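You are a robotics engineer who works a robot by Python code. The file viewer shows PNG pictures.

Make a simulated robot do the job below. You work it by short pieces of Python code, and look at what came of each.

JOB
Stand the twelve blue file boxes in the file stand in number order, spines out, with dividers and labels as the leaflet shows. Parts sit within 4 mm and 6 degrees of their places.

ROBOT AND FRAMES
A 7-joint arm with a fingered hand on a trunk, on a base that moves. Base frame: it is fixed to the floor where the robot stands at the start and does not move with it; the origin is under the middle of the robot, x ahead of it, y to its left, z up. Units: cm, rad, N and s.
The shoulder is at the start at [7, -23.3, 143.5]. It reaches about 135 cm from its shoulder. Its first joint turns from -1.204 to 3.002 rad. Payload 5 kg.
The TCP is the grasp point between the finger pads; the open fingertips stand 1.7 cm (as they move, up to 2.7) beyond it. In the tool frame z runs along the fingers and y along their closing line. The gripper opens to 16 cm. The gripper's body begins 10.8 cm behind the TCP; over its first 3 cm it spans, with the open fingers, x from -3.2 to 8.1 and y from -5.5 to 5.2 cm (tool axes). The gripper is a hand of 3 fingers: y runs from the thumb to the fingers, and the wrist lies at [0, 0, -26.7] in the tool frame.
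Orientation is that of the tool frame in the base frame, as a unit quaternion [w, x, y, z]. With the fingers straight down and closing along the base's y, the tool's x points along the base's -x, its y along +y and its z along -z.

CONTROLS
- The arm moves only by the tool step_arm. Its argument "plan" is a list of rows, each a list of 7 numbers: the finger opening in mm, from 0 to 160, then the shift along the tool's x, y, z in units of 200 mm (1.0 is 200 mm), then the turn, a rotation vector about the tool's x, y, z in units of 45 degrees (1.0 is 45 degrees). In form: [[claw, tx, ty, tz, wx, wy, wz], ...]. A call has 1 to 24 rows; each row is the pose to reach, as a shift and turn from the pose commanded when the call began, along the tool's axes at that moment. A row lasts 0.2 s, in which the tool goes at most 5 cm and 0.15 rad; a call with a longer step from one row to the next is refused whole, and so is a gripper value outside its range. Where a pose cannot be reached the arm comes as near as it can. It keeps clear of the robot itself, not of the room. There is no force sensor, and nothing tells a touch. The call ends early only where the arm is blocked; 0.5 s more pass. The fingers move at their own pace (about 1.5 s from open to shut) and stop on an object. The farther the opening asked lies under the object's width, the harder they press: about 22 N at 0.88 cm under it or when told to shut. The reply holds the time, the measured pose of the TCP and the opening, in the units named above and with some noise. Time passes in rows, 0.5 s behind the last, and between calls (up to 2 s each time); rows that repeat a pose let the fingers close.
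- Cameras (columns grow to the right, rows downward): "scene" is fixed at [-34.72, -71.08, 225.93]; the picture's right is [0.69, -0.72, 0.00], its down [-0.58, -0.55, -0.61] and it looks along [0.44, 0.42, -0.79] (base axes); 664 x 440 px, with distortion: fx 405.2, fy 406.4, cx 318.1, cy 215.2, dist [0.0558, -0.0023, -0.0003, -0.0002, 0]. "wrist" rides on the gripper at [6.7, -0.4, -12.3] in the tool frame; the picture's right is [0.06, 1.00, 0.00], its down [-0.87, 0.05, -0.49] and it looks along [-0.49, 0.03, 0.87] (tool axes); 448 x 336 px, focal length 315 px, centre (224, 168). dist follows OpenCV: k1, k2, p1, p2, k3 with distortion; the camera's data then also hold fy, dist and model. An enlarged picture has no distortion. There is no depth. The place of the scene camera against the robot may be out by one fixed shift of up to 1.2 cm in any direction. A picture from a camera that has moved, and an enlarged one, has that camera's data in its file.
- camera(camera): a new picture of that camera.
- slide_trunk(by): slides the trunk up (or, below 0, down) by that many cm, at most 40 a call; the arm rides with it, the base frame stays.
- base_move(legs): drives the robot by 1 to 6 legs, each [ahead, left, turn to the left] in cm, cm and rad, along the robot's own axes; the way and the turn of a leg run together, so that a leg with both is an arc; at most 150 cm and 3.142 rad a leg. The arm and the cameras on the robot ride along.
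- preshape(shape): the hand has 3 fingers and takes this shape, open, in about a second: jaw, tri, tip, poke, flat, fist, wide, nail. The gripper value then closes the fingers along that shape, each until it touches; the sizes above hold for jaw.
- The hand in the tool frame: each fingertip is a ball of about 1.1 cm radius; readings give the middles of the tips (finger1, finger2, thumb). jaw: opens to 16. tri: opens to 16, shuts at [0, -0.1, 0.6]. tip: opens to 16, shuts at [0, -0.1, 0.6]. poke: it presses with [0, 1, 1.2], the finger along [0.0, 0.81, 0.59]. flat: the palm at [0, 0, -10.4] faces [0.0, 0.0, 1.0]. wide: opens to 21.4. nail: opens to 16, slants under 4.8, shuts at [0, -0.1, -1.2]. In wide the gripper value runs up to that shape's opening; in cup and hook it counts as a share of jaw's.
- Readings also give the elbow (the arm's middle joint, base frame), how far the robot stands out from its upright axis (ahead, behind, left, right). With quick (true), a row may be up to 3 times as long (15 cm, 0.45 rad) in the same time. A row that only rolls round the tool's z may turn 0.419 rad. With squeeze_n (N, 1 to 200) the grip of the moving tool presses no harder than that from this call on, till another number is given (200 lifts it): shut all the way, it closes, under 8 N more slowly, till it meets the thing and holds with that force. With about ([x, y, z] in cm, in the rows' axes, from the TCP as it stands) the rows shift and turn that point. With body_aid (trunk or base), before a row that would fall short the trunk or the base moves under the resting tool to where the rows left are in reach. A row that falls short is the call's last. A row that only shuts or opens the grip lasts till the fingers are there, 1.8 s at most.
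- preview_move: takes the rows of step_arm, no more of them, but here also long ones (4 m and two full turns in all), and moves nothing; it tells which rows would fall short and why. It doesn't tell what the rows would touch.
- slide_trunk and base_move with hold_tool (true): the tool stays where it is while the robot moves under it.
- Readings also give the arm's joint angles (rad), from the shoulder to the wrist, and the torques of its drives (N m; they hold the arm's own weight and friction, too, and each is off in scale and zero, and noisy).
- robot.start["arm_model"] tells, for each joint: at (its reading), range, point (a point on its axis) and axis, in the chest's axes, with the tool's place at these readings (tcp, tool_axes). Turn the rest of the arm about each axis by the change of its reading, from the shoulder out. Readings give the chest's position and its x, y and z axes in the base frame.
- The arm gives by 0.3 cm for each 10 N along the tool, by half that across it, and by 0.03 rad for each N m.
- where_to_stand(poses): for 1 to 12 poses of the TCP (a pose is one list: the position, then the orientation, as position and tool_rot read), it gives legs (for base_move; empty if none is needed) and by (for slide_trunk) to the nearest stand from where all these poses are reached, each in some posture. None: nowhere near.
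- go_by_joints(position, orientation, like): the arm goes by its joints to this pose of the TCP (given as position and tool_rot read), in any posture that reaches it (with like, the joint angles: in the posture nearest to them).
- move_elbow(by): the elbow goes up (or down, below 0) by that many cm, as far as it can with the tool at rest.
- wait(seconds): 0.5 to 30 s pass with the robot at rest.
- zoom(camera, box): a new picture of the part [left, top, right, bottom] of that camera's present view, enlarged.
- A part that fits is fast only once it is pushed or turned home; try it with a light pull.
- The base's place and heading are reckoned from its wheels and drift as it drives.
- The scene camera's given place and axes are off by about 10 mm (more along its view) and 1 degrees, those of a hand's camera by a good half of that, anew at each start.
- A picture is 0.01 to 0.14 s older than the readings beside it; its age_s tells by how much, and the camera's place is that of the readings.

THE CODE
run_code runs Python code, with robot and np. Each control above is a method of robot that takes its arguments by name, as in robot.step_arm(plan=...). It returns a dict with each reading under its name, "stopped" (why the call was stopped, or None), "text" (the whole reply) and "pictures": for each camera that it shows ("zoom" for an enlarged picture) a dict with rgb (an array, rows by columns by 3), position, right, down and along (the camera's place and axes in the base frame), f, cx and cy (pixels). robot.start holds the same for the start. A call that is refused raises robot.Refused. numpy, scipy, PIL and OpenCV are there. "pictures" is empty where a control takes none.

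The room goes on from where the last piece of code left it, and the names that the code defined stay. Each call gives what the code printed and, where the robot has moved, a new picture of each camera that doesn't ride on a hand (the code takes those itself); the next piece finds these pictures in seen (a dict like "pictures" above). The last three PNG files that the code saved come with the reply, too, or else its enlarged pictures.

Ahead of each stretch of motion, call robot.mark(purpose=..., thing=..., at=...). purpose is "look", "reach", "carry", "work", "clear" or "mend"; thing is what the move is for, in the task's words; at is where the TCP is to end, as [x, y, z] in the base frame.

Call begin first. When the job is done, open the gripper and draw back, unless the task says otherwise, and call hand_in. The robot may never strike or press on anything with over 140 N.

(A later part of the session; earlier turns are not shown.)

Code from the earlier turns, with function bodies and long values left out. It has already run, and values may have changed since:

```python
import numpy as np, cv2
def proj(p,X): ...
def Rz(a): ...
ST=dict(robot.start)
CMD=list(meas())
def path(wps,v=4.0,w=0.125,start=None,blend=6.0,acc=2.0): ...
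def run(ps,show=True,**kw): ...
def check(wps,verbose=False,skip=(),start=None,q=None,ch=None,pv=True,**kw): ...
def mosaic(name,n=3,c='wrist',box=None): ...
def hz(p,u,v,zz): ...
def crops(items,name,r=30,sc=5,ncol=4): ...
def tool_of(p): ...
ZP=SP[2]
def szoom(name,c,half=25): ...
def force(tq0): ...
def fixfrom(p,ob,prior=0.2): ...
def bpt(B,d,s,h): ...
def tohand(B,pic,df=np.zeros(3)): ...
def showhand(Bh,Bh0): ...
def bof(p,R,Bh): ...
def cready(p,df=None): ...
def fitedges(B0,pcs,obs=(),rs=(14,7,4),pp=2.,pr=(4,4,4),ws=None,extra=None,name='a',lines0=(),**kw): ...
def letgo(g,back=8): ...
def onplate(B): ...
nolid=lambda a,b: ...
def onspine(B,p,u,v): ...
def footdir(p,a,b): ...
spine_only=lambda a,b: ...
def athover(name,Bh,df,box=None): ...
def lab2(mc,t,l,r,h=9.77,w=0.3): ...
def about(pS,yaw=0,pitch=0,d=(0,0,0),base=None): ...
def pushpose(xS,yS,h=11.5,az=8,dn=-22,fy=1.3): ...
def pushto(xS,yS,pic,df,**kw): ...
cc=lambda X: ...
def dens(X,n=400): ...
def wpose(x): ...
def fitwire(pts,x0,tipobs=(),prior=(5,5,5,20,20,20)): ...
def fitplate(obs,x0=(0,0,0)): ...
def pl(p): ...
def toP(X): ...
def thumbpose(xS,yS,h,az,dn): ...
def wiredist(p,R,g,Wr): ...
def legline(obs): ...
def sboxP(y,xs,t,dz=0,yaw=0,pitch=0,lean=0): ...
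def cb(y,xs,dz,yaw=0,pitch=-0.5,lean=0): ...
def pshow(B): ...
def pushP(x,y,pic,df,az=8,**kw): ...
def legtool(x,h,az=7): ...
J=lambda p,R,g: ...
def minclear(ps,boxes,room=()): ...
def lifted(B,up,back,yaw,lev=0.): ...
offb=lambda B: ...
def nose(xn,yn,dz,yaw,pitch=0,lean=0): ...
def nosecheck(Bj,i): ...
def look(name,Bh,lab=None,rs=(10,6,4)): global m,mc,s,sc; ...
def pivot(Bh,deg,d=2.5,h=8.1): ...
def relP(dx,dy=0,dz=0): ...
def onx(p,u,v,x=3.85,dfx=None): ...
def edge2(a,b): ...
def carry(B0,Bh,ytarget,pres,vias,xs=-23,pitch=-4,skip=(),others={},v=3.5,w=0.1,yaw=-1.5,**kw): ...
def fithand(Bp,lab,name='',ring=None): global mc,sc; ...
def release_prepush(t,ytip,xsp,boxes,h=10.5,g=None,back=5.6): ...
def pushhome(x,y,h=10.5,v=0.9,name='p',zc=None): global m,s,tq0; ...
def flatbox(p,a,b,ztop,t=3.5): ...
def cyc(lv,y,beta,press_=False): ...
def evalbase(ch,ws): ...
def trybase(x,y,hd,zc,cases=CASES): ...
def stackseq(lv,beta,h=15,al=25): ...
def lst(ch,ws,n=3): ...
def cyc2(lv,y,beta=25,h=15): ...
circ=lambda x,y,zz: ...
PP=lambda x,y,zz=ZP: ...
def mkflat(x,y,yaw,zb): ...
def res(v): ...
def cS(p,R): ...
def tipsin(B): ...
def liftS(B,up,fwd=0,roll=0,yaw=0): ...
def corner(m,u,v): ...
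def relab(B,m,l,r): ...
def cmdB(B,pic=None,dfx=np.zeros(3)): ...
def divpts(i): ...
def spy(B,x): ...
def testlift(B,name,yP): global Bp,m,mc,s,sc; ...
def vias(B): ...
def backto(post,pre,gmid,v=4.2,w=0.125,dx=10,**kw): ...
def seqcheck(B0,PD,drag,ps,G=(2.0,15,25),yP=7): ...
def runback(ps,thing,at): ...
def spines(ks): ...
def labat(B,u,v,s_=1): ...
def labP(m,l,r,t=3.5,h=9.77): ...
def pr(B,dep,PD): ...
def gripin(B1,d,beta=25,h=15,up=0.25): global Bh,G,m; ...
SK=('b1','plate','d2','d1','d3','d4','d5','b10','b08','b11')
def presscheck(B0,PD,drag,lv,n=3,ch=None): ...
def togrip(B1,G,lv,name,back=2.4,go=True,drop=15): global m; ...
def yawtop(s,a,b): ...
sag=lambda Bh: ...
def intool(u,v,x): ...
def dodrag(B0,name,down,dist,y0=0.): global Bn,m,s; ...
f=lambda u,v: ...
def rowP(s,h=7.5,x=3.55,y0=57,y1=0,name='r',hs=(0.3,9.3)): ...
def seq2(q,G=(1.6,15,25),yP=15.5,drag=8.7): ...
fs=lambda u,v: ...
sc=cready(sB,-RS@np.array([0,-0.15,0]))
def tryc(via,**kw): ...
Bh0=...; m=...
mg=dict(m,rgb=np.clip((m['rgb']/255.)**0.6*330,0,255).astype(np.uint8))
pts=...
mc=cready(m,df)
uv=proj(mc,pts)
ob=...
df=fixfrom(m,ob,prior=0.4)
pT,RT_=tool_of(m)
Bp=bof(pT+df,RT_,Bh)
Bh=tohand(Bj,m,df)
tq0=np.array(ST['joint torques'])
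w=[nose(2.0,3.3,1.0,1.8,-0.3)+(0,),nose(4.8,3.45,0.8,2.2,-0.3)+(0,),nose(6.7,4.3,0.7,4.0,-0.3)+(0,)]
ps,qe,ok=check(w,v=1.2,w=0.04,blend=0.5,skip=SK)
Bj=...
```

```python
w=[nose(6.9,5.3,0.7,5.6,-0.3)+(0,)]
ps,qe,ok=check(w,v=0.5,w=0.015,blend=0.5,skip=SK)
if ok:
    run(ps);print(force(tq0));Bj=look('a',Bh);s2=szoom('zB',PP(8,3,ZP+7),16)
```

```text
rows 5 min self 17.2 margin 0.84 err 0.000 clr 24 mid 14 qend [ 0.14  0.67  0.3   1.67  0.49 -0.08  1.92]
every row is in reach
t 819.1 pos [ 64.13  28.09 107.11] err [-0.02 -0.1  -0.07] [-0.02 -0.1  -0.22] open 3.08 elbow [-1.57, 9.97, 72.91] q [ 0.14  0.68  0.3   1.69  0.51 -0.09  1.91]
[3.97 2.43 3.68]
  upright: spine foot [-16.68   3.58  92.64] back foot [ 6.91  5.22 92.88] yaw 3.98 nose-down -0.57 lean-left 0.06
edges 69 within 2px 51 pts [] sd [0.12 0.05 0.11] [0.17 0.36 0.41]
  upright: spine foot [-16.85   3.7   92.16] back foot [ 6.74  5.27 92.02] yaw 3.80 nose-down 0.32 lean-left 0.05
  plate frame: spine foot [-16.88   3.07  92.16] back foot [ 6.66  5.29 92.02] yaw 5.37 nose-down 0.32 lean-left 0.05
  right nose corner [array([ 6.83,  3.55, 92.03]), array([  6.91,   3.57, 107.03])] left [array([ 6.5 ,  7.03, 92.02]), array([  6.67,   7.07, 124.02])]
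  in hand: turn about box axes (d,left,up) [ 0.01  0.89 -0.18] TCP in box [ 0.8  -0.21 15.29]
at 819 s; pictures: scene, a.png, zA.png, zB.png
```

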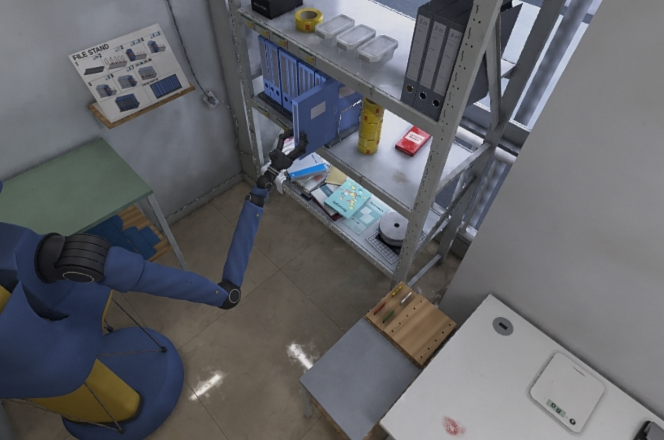

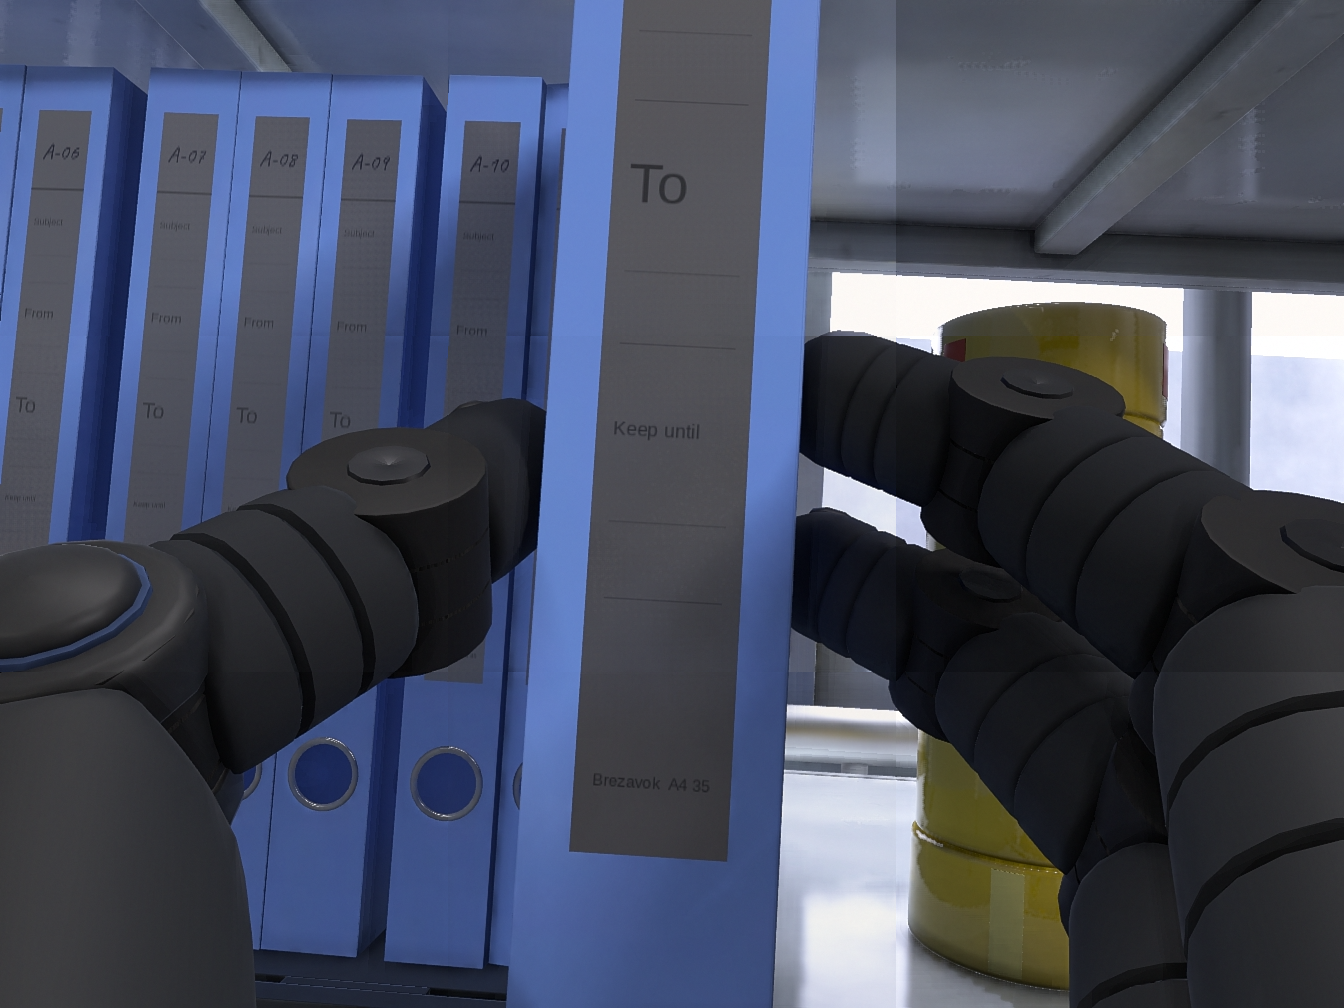

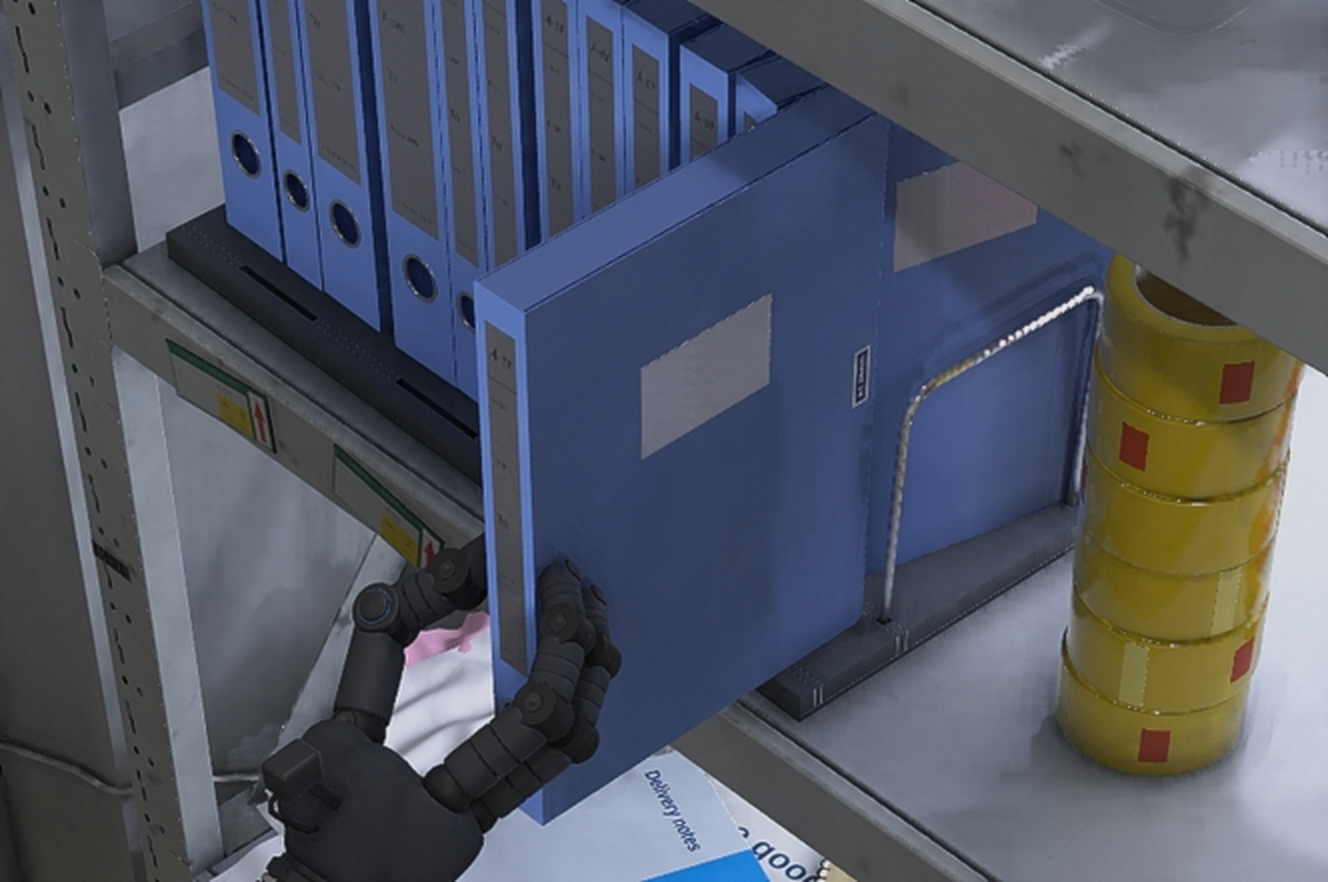

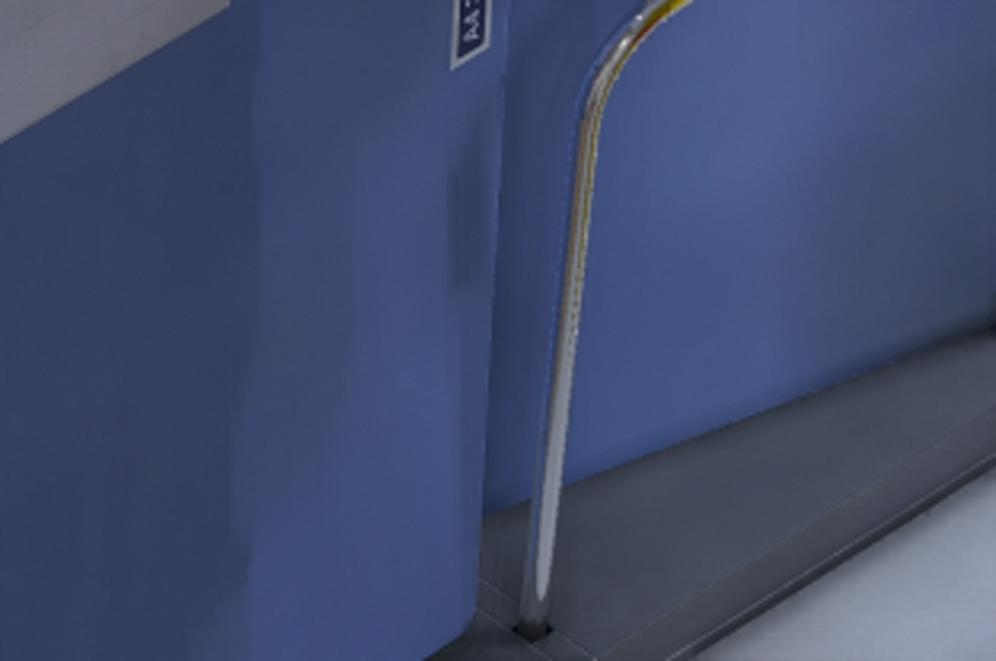

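```python
for zz in(0,0.15,0.3):print(zz,toP(hz(s2,474,633,ZP+zz)),toP(hz(s2,430,658,ZP+zz)))
print('leg foot',toP(hz(s2,533,632,ZP)))
Bp=bof(tool_of(m)[0]+df,tool_of(m)[1],Bh);c0=bpt(Bp,1.3,0,15);Rr=Rz(np.radians(-3));Bp=(c0+Rr@(Bp[0]-c0),Rr@Bp[1],3.5)
Bj=fitedges(Bp,[mc,sc],lab2(mc,3.5,corner(m,570,851),corner(m,727,861),w=0.3),rs=(12,6,4),name='',pp=1,pr=(2,2,3));pshow(Bj);nosecheck(Bj,1)
```

```text
0 [ 7.    2.28 91.97] [ 5.78  2.33 91.97]
0.15 [ 6.88  2.16 92.12] [ 5.65  2.21 92.12]
0.3 [ 6.75  2.04 92.27] [ 5.53  2.09 92.27]
leg foot [ 7.94  1.48 91.97]
edges 97 within 2px 85 pts [0.6 0.  0.2 0.3] sd [0.08 0.04 0.04] [0.14 0.22 0.21]
  upright: spine foot [-16.97   3.78  92.65] back foot [ 6.68  3.72 92.42] yaw -0.16 nose-down 0.56 lean-left -0.12
  plate frame: spine foot [-16.99   3.15  92.65] back foot [ 6.65  3.73 92.42] yaw 1.41 nose-down 0.56 lean-left -0.12
  right nose corner [array([ 6.69,  1.98, 92.41]), array([  6.84,   1.95, 107.41])] left [array([ 6.6 ,  5.48, 92.42]), array([  6.92,   5.42, 124.42])]
at 819 s; pictures: none, as the robot has not moved
```

```python
tq0=np.array(ST['joint torques'])
w=[nose(7.75,5.6,0.7,5.8,-0.3)+(0,)]
run(path(w,v=0.4,w=0.015));print(force(tq0));m=mosaic('a');s2=szoom('zB',PP(8,3,ZP+5),16)
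```

```text
t 820.5 pos [ 65.1   28.02 107.31] err [-0.07 -0.3   0.1 ] [-0.22 -0.06 -0.  ] open 3.06 elbow [-1.23, 10.28, 73.34] q [ 0.15  0.68  0.29  1.67  0.49 -0.09  1.92]
[4.25 0.11 2.32]
at 821 s; pictures: scene, a.png, zB.png
```

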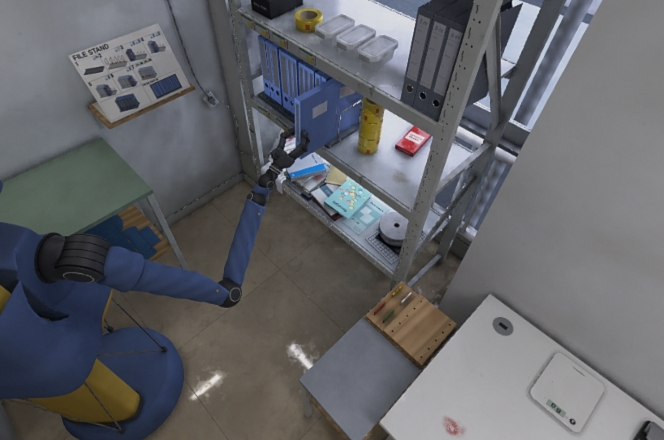

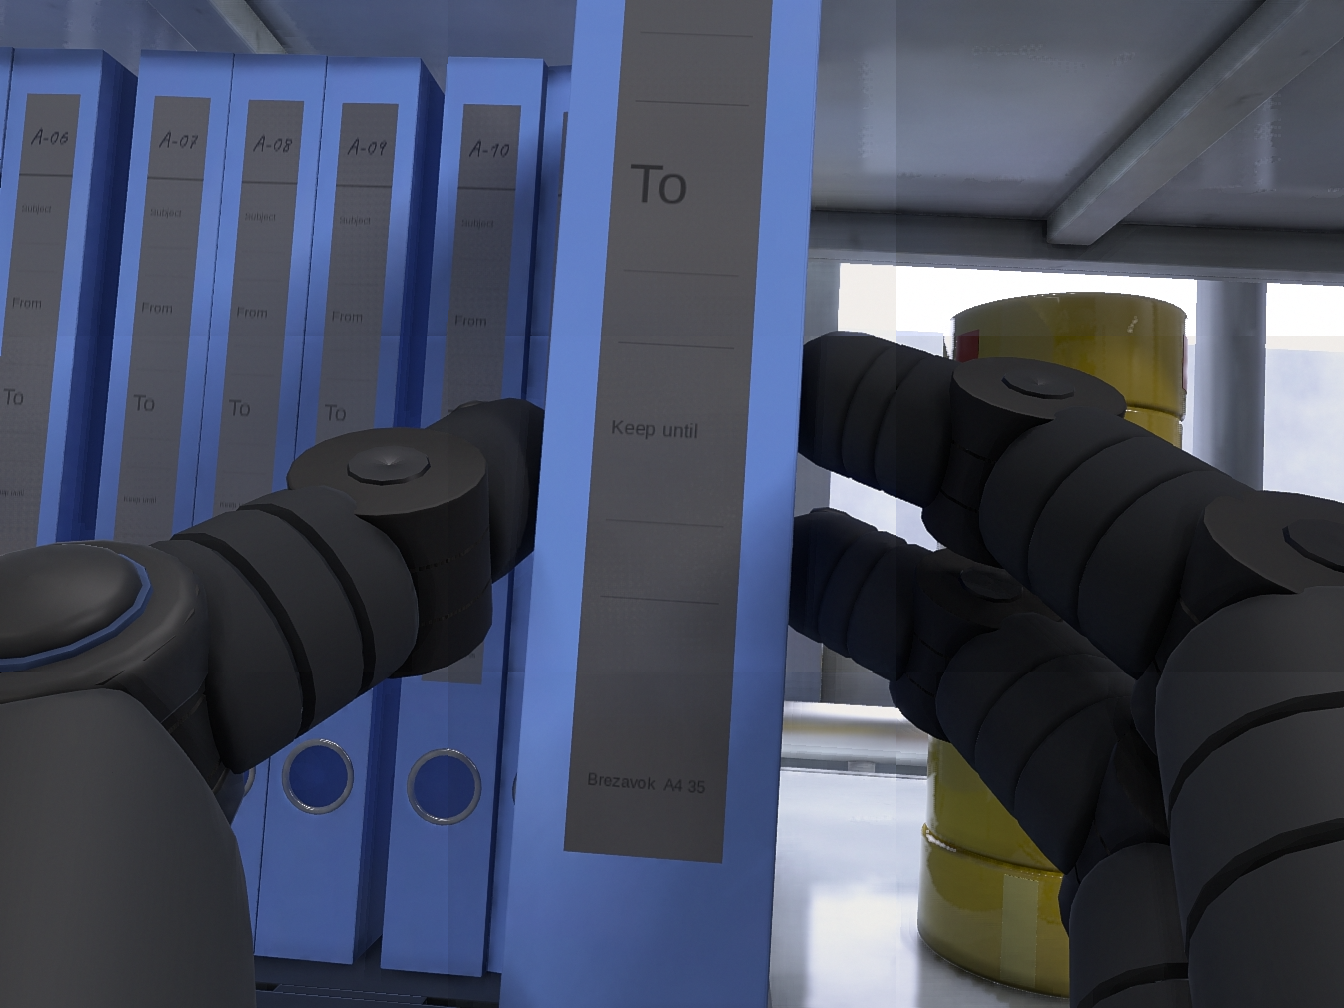

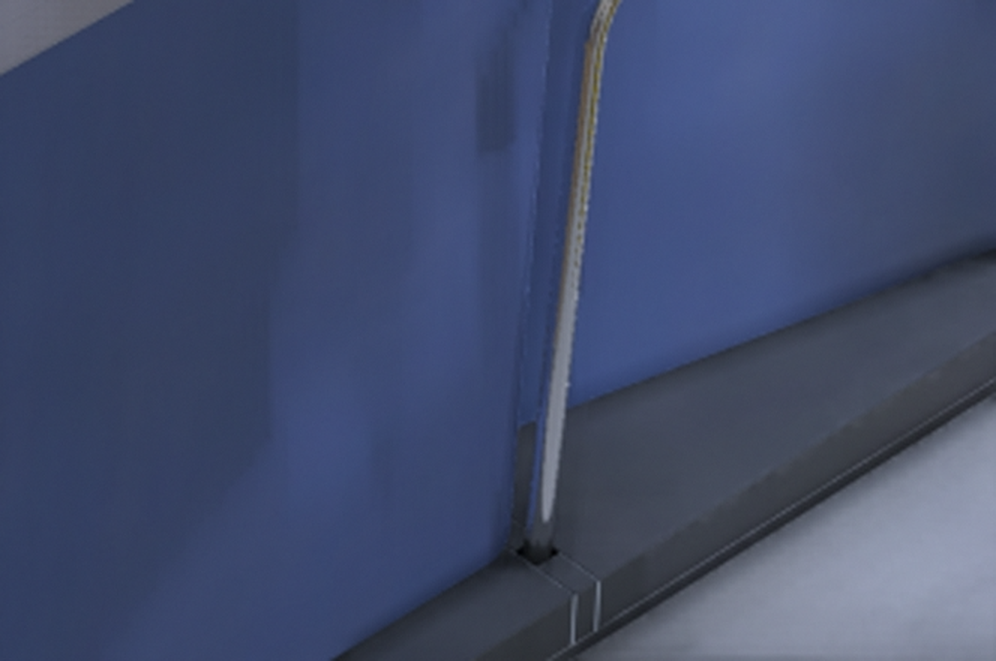

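```python
for zz in(0,0.15,0.3):print(zz,toP(hz(s2,505,548,ZP+zz)),toP(hz(s2,335,660,ZP+zz)))
tq0=np.array(ST['joint torques'])
w=[nose(8.6,5.75,0.7,5.8,-0.3)+(0,)]
run(path(w,v=0.3,w=0.015));print(force(tq0));m=mosaic('a');s2=szoom('zB',PP(8,3,ZP+5),16)
```

```text
0 [ 7.57  2.09 91.97] [ 2.54  1.92 91.97]
0.15 [ 7.45  1.96 92.12] [ 2.42  1.8  92.12]
0.3 [ 7.32  1.84 92.27] [ 2.3   1.68 92.27]
t 821.8 pos [ 65.92  28.31 107.14] err [-0.09 -0.22  0.05] [-0.16 -0.04 -0.54] open 3.12 elbow [-0.64, 11.03, 73.37] q [ 0.17  0.68  0.28  1.65  0.49 -0.08  1.92]
[ 2.21  1.05 -1.44]
at 822 s; pictures: scene, a.png, zB.png
```

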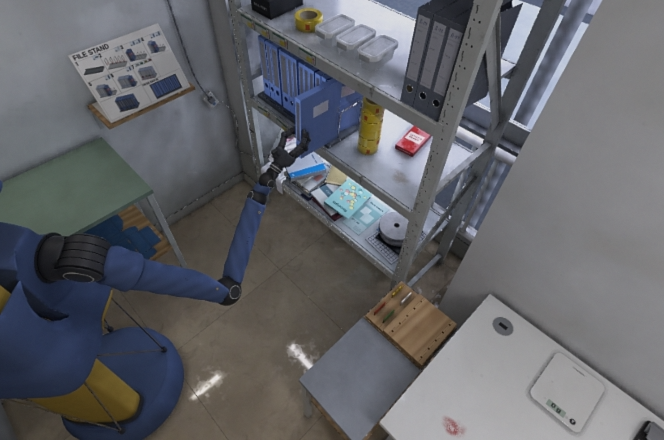

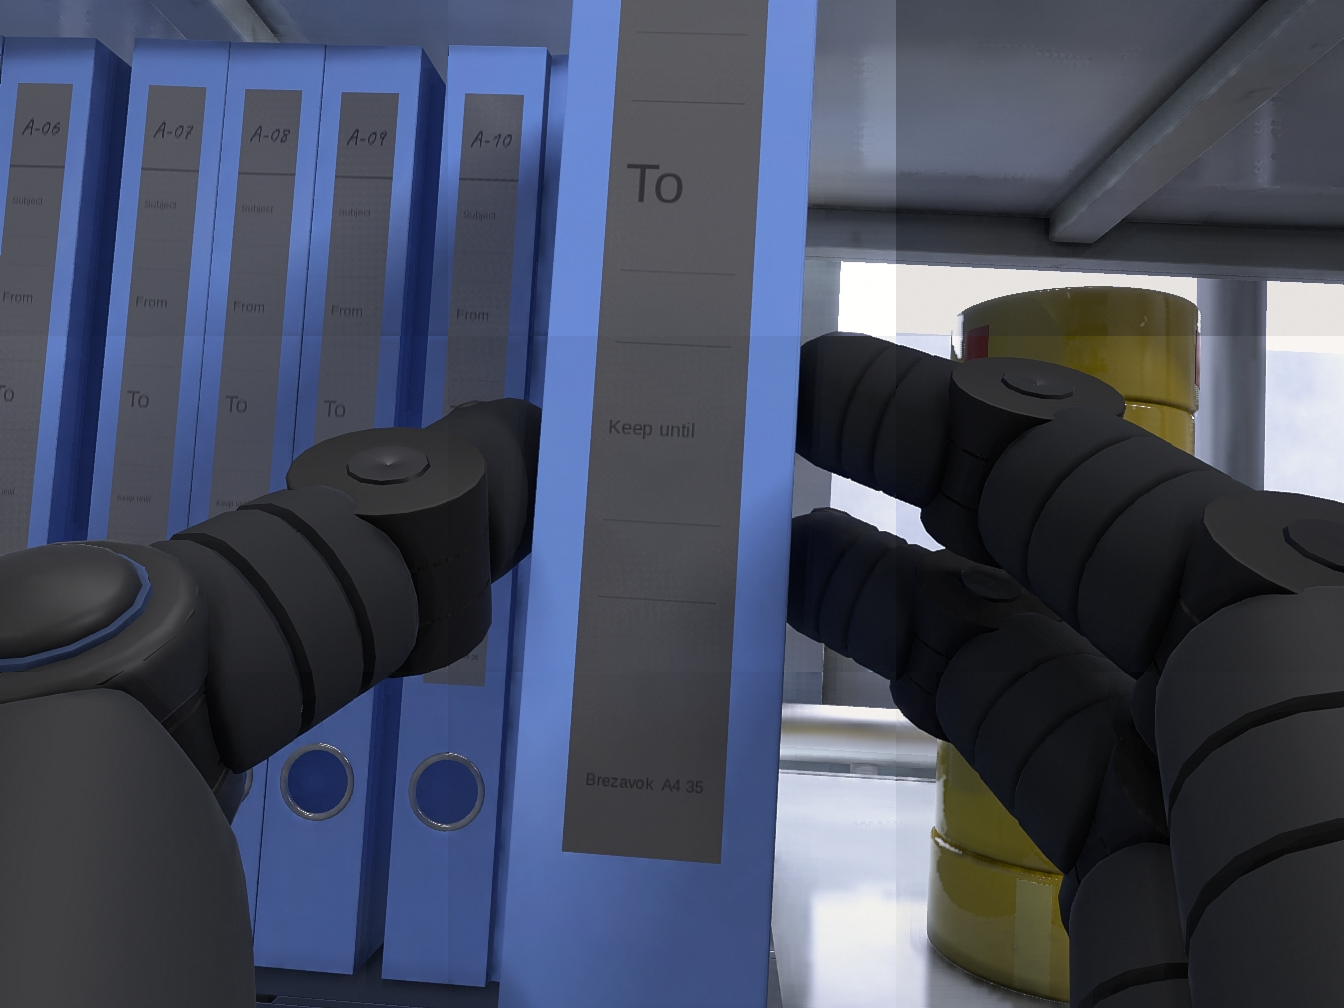

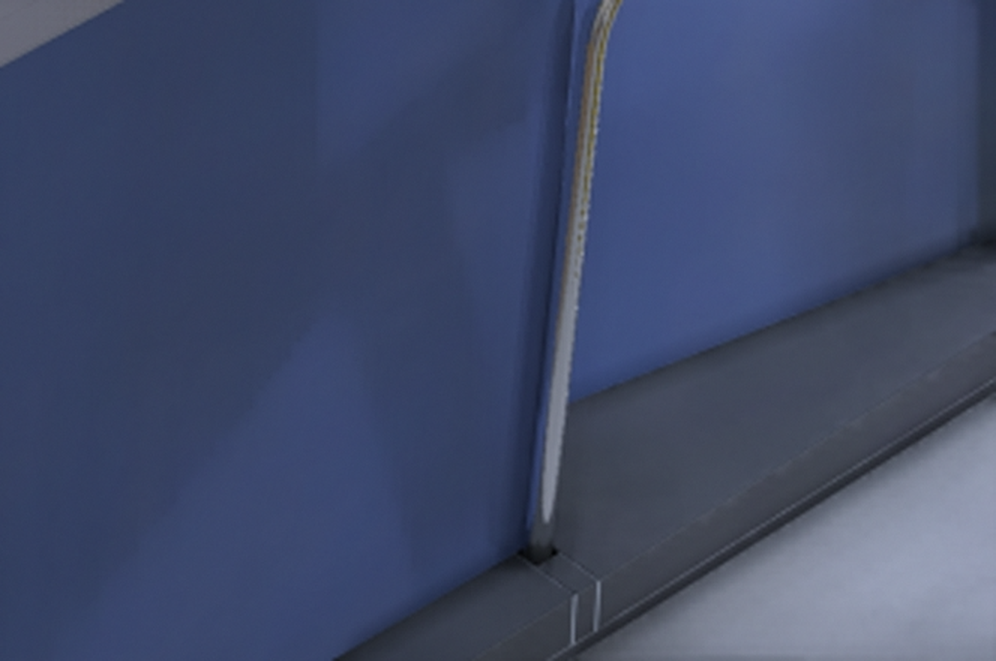

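```python
tq0=np.array(ST['joint torques'])
w=[nose(10.5,5.8,0.7,5.6,-0.3)+(0,),cb(3.65,-8.5,0.65,4.8,-0.3)+(0,)]
robot.mark(purpose='carry',thing='file box A-12',at=list(map(float,w[-1][0])))
run(path(w,v=0.7,w=0.015,blend=0.5));print(force(tq0));m=mosaic('a');s2=szoom('zB',PP(14,3,ZP+7),24)
```

```text
t 824.5 pos [ 72.41  27.75 107.29] err [-0.08 -0.17  0.07] [-0.06 -0.26 -0.18] open 3.06 elbow [4.13, 13.75, 75.61] q [ 0.31  0.7   0.24  1.47  0.47 -0.01  1.94]
[5.72 0.82 2.8 ]
at 825 s; pictures: scene, a.png, zB.png
```

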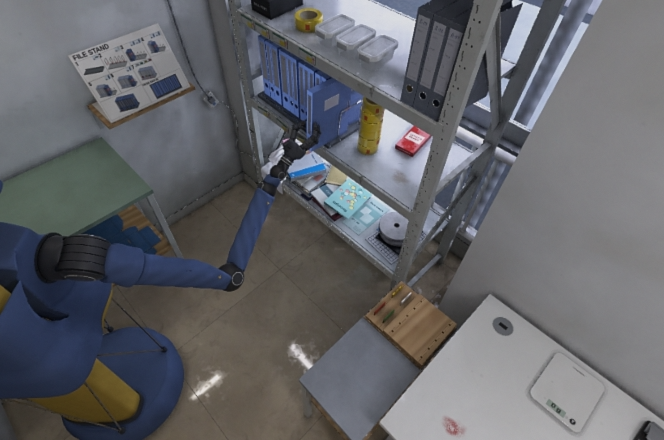

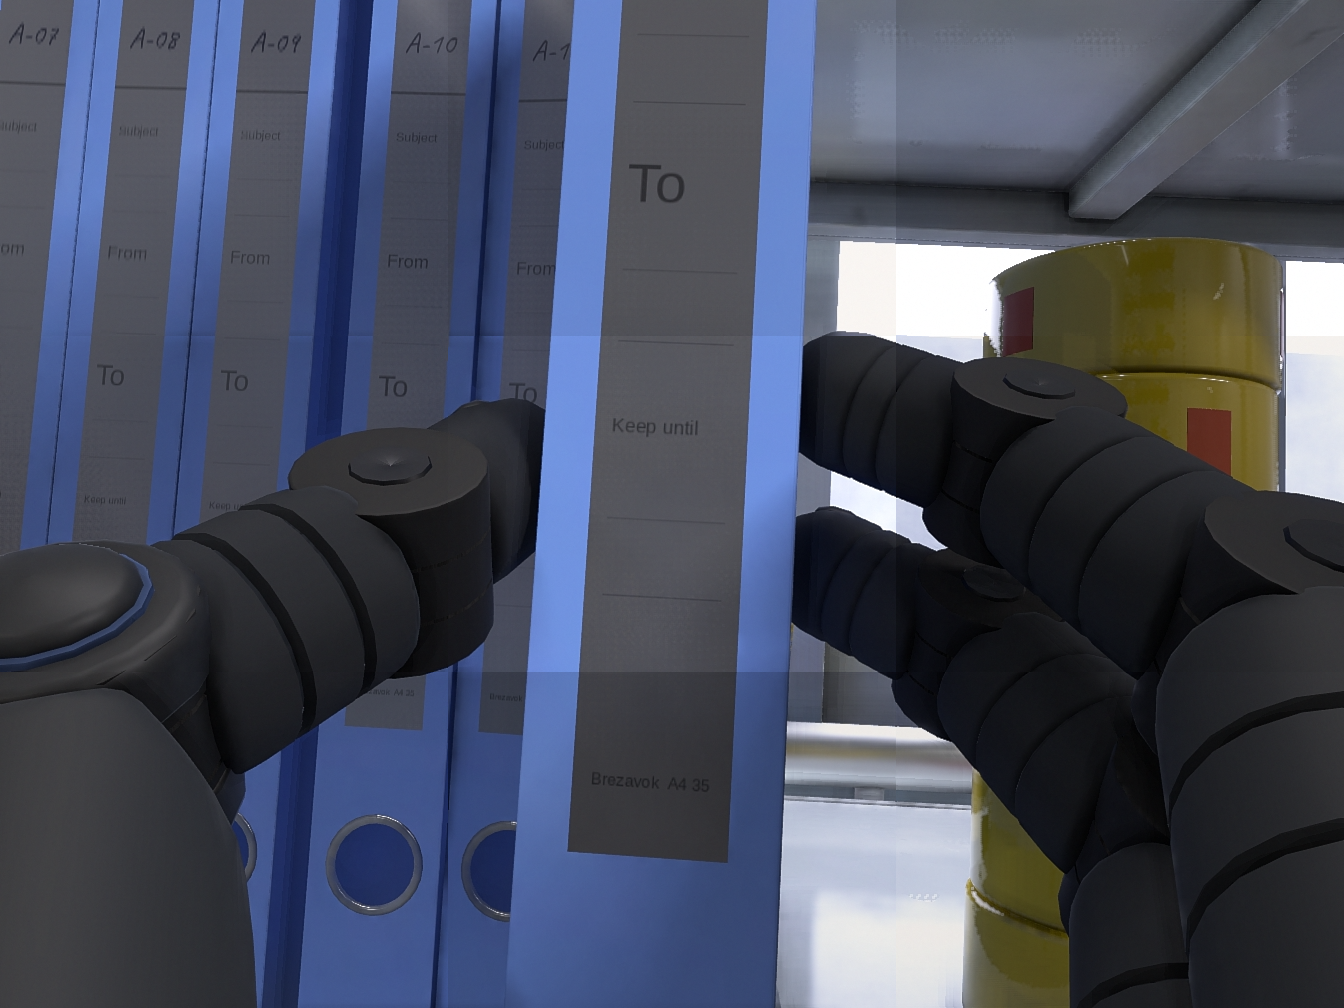

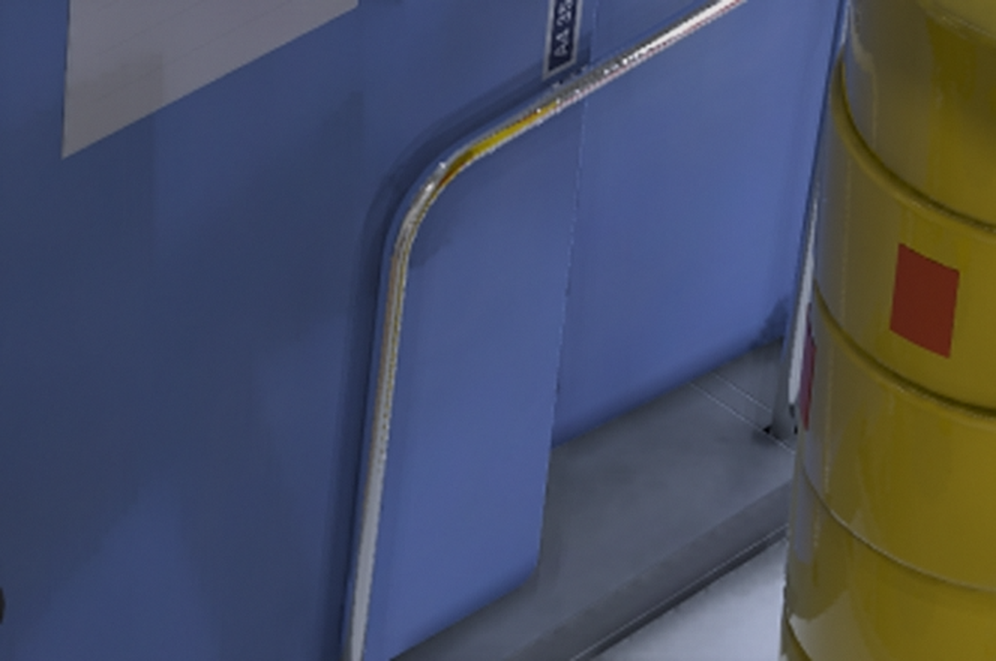

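```python
print(toP(hz(s2,537,572,ZP+0.1)),toP(hz(s2,392,660,ZP+0.1)))
tq0=np.array(ST['joint torques'])
w=[cb(3.7,-1.9,0.6,4.8,-0.3)+(0,)]
robot.mark(purpose='carry',thing='file box A-12',at=list(map(float,w[-1][0])))
run(path(w,v=0.9,w=0.015,blend=0.5));print(force(tq0));m=mosaic('a');s2=szoom('zB',PP(19,3,ZP+5),18)
pT,RT_=tool_of(m);print([toP(pT+df+RT_@np.array(t)) for t in ST['fingertips']])
```

```text
[14.6   1.76 92.07] [ 9.75  1.79 92.07]
t 827.0 pos [ 78.74  26.89 107.22] err [-0.13 -0.2   0.22] [ 0.27 -0.21 -0.07] open 3.05 elbow [8.31, 16.41, 78.82] q [0.44 0.72 0.2  1.27 0.43 0.08 1.98]
[-2.95  0.05  2.36]
[array([ -1.37,   0.99, 109.  ]), array([  0.25,   1.  , 106.44]), array([ -1.05,   6.13, 107.68])]
at 827 s; pictures: scene, a.png, zB.png
```

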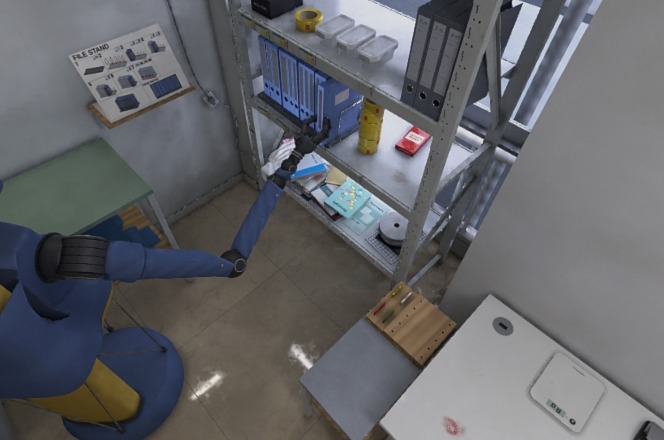

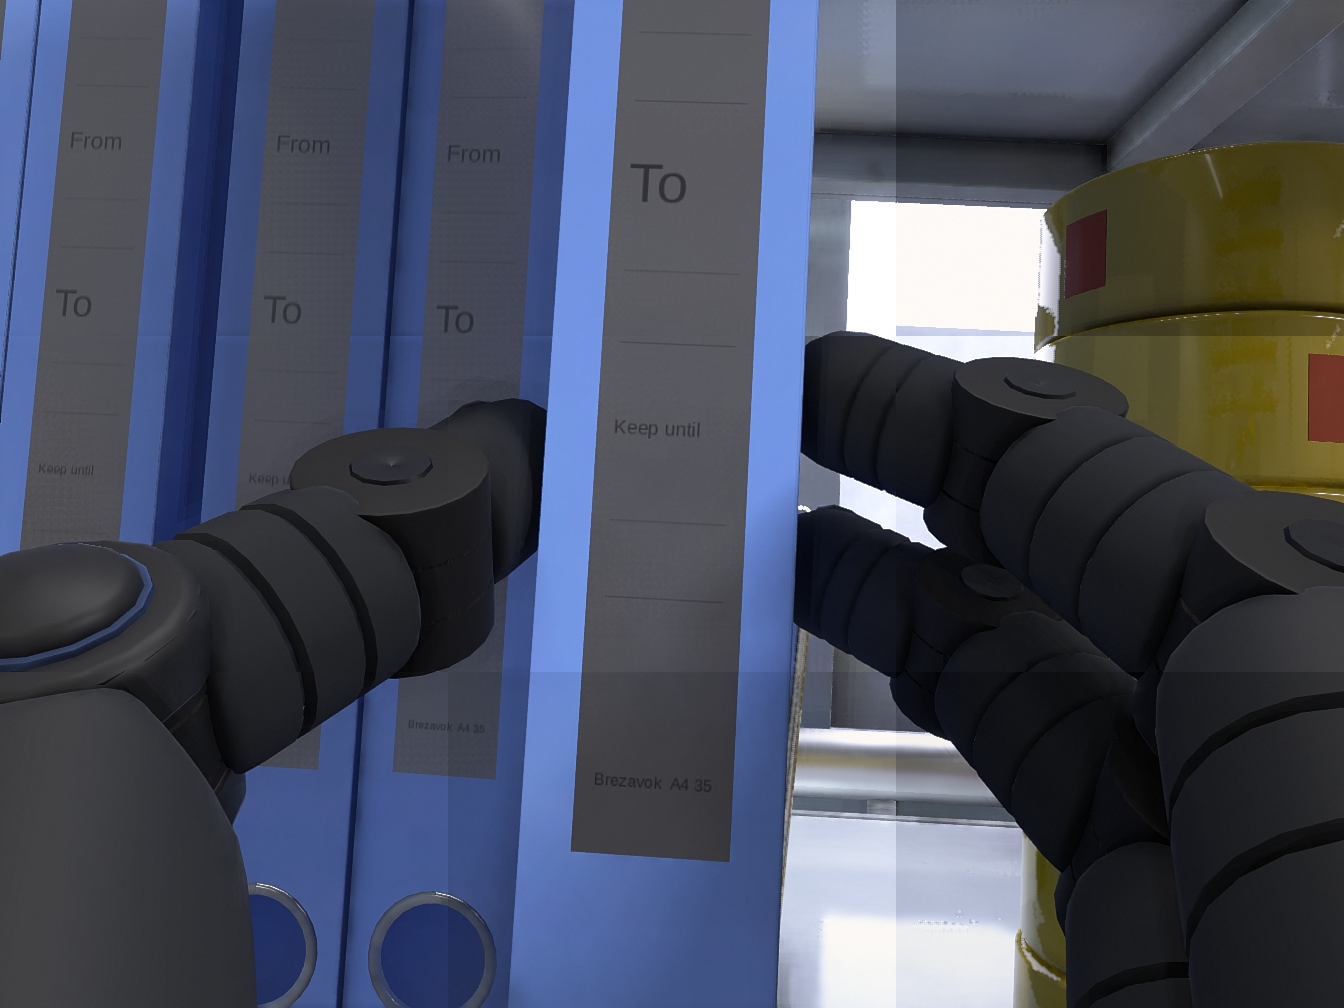

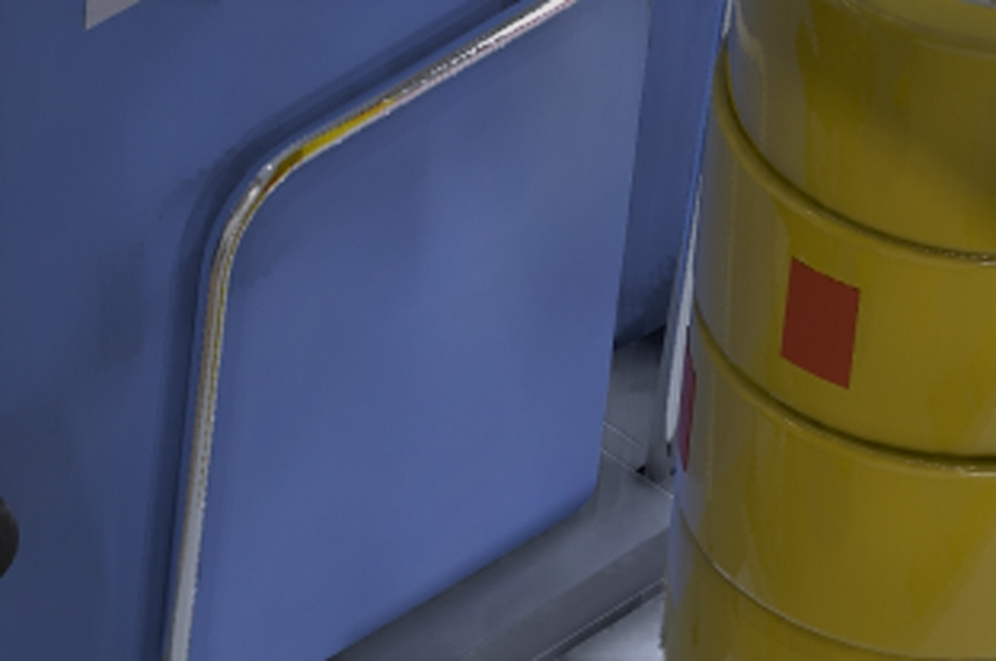

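```python
for zz in(0,0.15,0.3):print(zz,toP(hz(s2,594,492,ZP+zz)),toP(hz(s2,500,555,ZP+zz)),toP(hz(s2,328,660,ZP+zz)))
print('back foot',toP(hz(s2,657,472,ZP)),'A11 cover',toP(hz(s2,660,328,ZP)))
print('A12',labP(m,(571,851),(729,861)),'A11',labP(m,(393,771),(495,778)))
s3=szoom('zC',PP(3,4,ZP+2),18)
```

```text
0 [21.4   2.01 91.97] [18.41  1.89 91.97] [13.28  1.91 91.97]
0.15 [21.26  1.88 92.12] [18.28  1.76 92.12] [13.15  1.79 92.12]
0.3 [21.12  1.76 92.27] [18.14  1.64 92.27] [13.02  1.67 92.27]
back foot [22.89  1.56 91.97] A11 cover [26.45  4.95 91.97]
A12 (array([-2.24,  3.63,  0.69]), array([ 0.8,  0.1, -0.8,  0.4,  4.6])) A11 (array([4.29, 8.28, 0.05]), array([ 0. ,  1.1, -0. , -1. ,  0.3]))
at 827 s; pictures: zC.png
```

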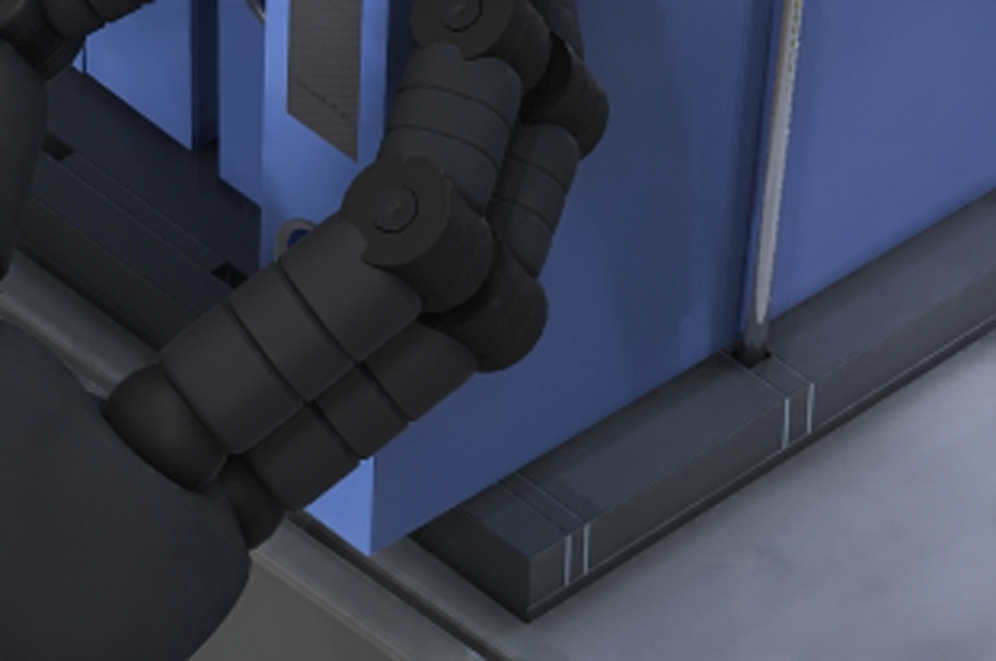

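```python
tq0=np.array(ST['joint torques'])
w=[cb(3.95,-1.5,0.55,5.8,-0.3,-1.0)+(0,),cb(3.95,-0.2,0.5,5.8,-0.3,-1.0)+(0,)]
print([toP(x[0]) for x in w],toP(CMD[0]))
run(path(w,v=0.35,w=0.012,blend=0.1));print(force(tq0));m=mosaic('a');s2=szoom('zB',PP(19,3,ZP+5),18)
pT,RT_=tool_of(m);print([toP(pT+df+RT_@np.array(t)) for t in ST['fingertips']])
```

```text
[array([ -0.15,   4.33, 106.88]), array([  1.15,   4.33, 106.83])] [ -0.71   4.09 107.  ]
t 828.8 pos [ 80.78  26.93 106.9 ] err [ 0.04 -0.19  0.07] [-0.26 -0.37 -0.15] open 2.97 elbow [9.44, 17.04, 79.66] q [0.48 0.72 0.19 1.21 0.4  0.12 1.99]
[2.11 1.49 1.07]
[array([  0.5 ,   1.35, 108.7 ]), array([  2.21,   1.33, 106.17]), array([  0.84,   6.43, 107.44])]
at 829 s; pictures: scene, a.png, zB.png
```

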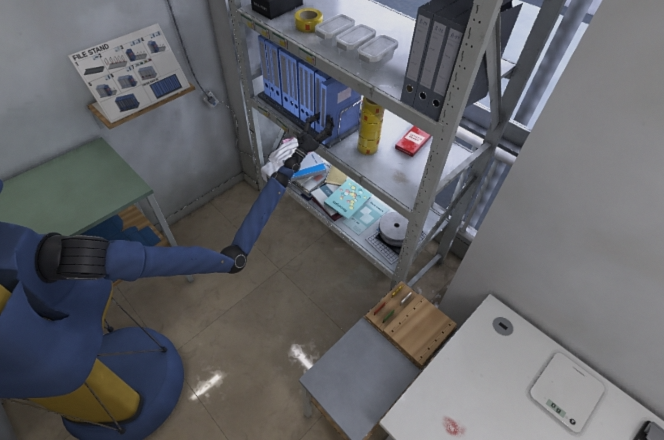

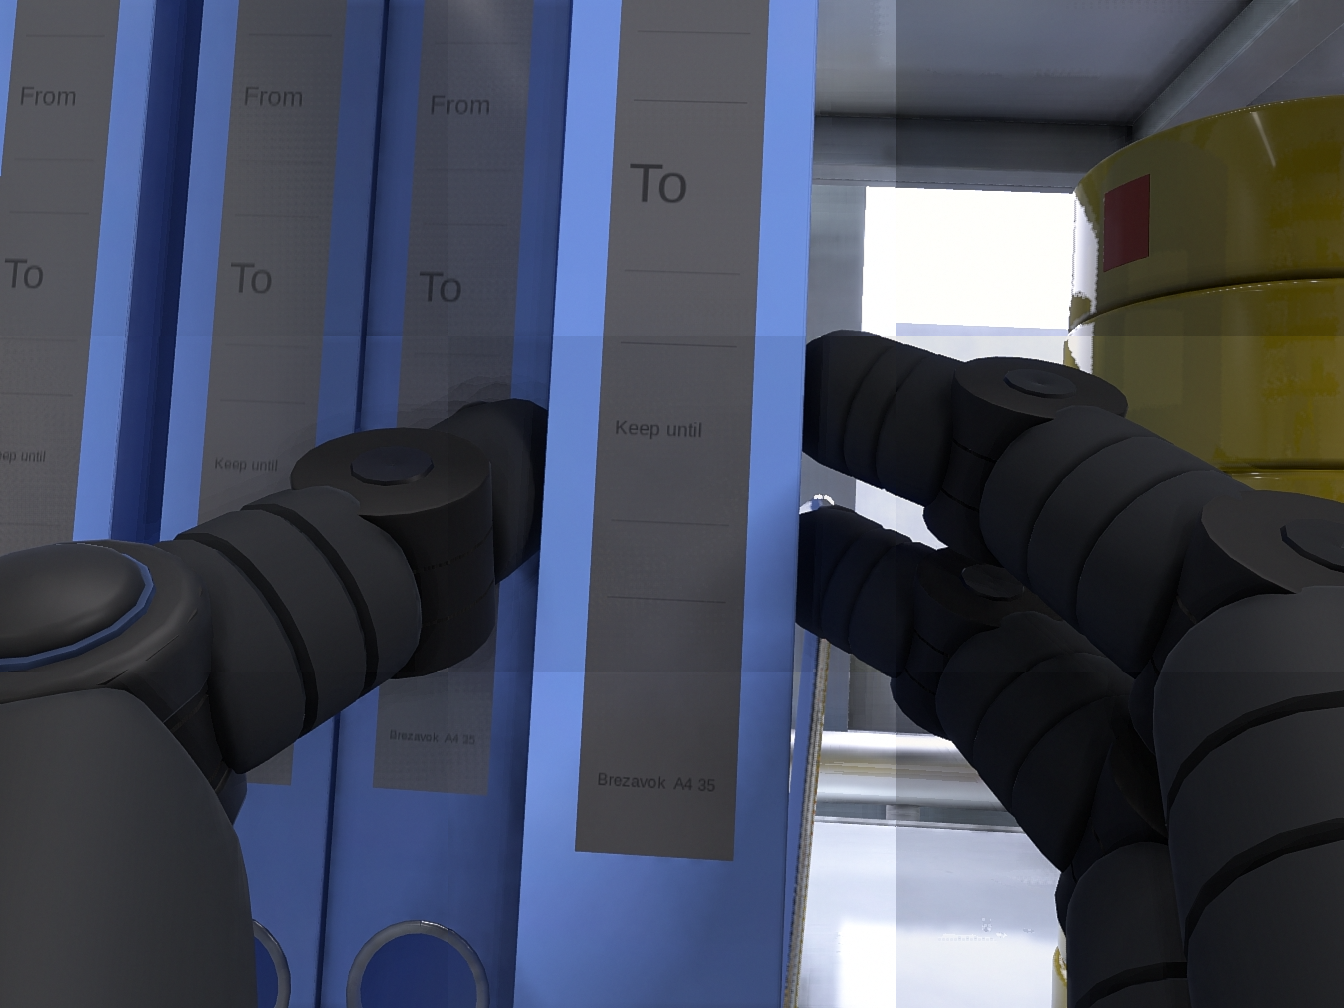

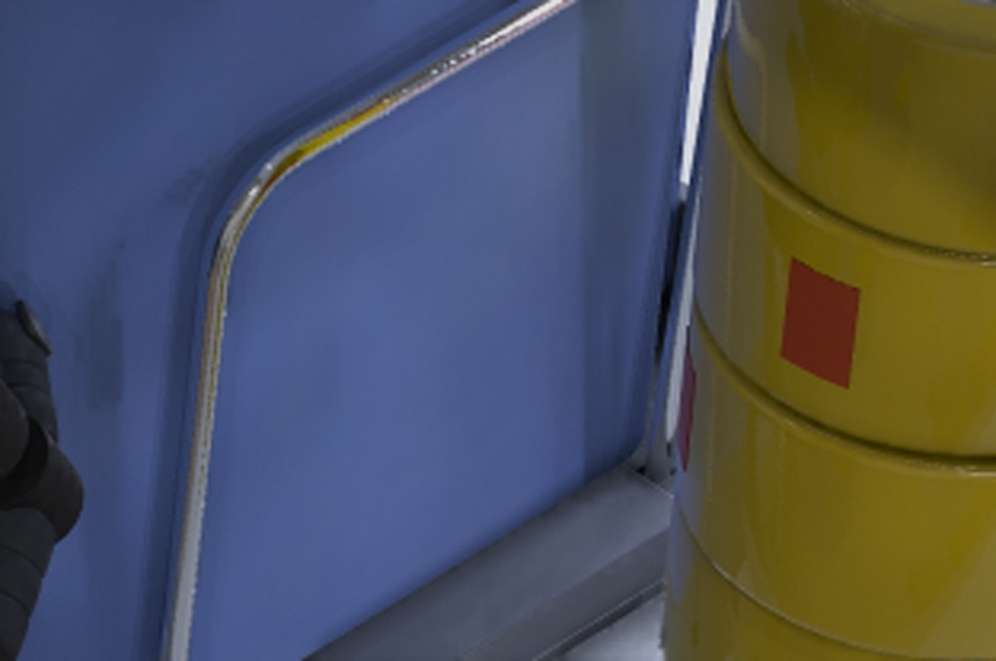

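```python
print(toP(hz(s2,640,452,ZP+0.05)))
tq0=np.array(ST['joint torques'])
w=[cb(3.75,0.7,0.3,5.3,-0.3,-0.3)+(0,)]
run(path(w,v=0.35,w=0.012,blend=0.1));print(force(tq0));m=mosaic('a');s2=szoom('zB',PP(19,3,ZP+5),18)
pT,RT_=tool_of(m);print([toP(pT+df+RT_@np.array(t)) for t in ST['fingertips']])
```

```text
[23.05  2.24 92.02]
t 830.0 pos [ 81.61  26.58 106.85] err [ 0.08 -0.36  0.12] [-0.07 -0.33  0.27] open 2.97 elbow [9.69, 17.82, 80.19] q [0.5  0.72 0.18 1.18 0.4  0.13 1.99]
[-1.94  0.47 -0.83]
[array([  1.24,   1.18, 108.61]), array([  2.96,   1.16, 106.08]), array([  1.58,   6.26, 107.33])]
at 830 s; pictures: scene, a.png, zB.png
```

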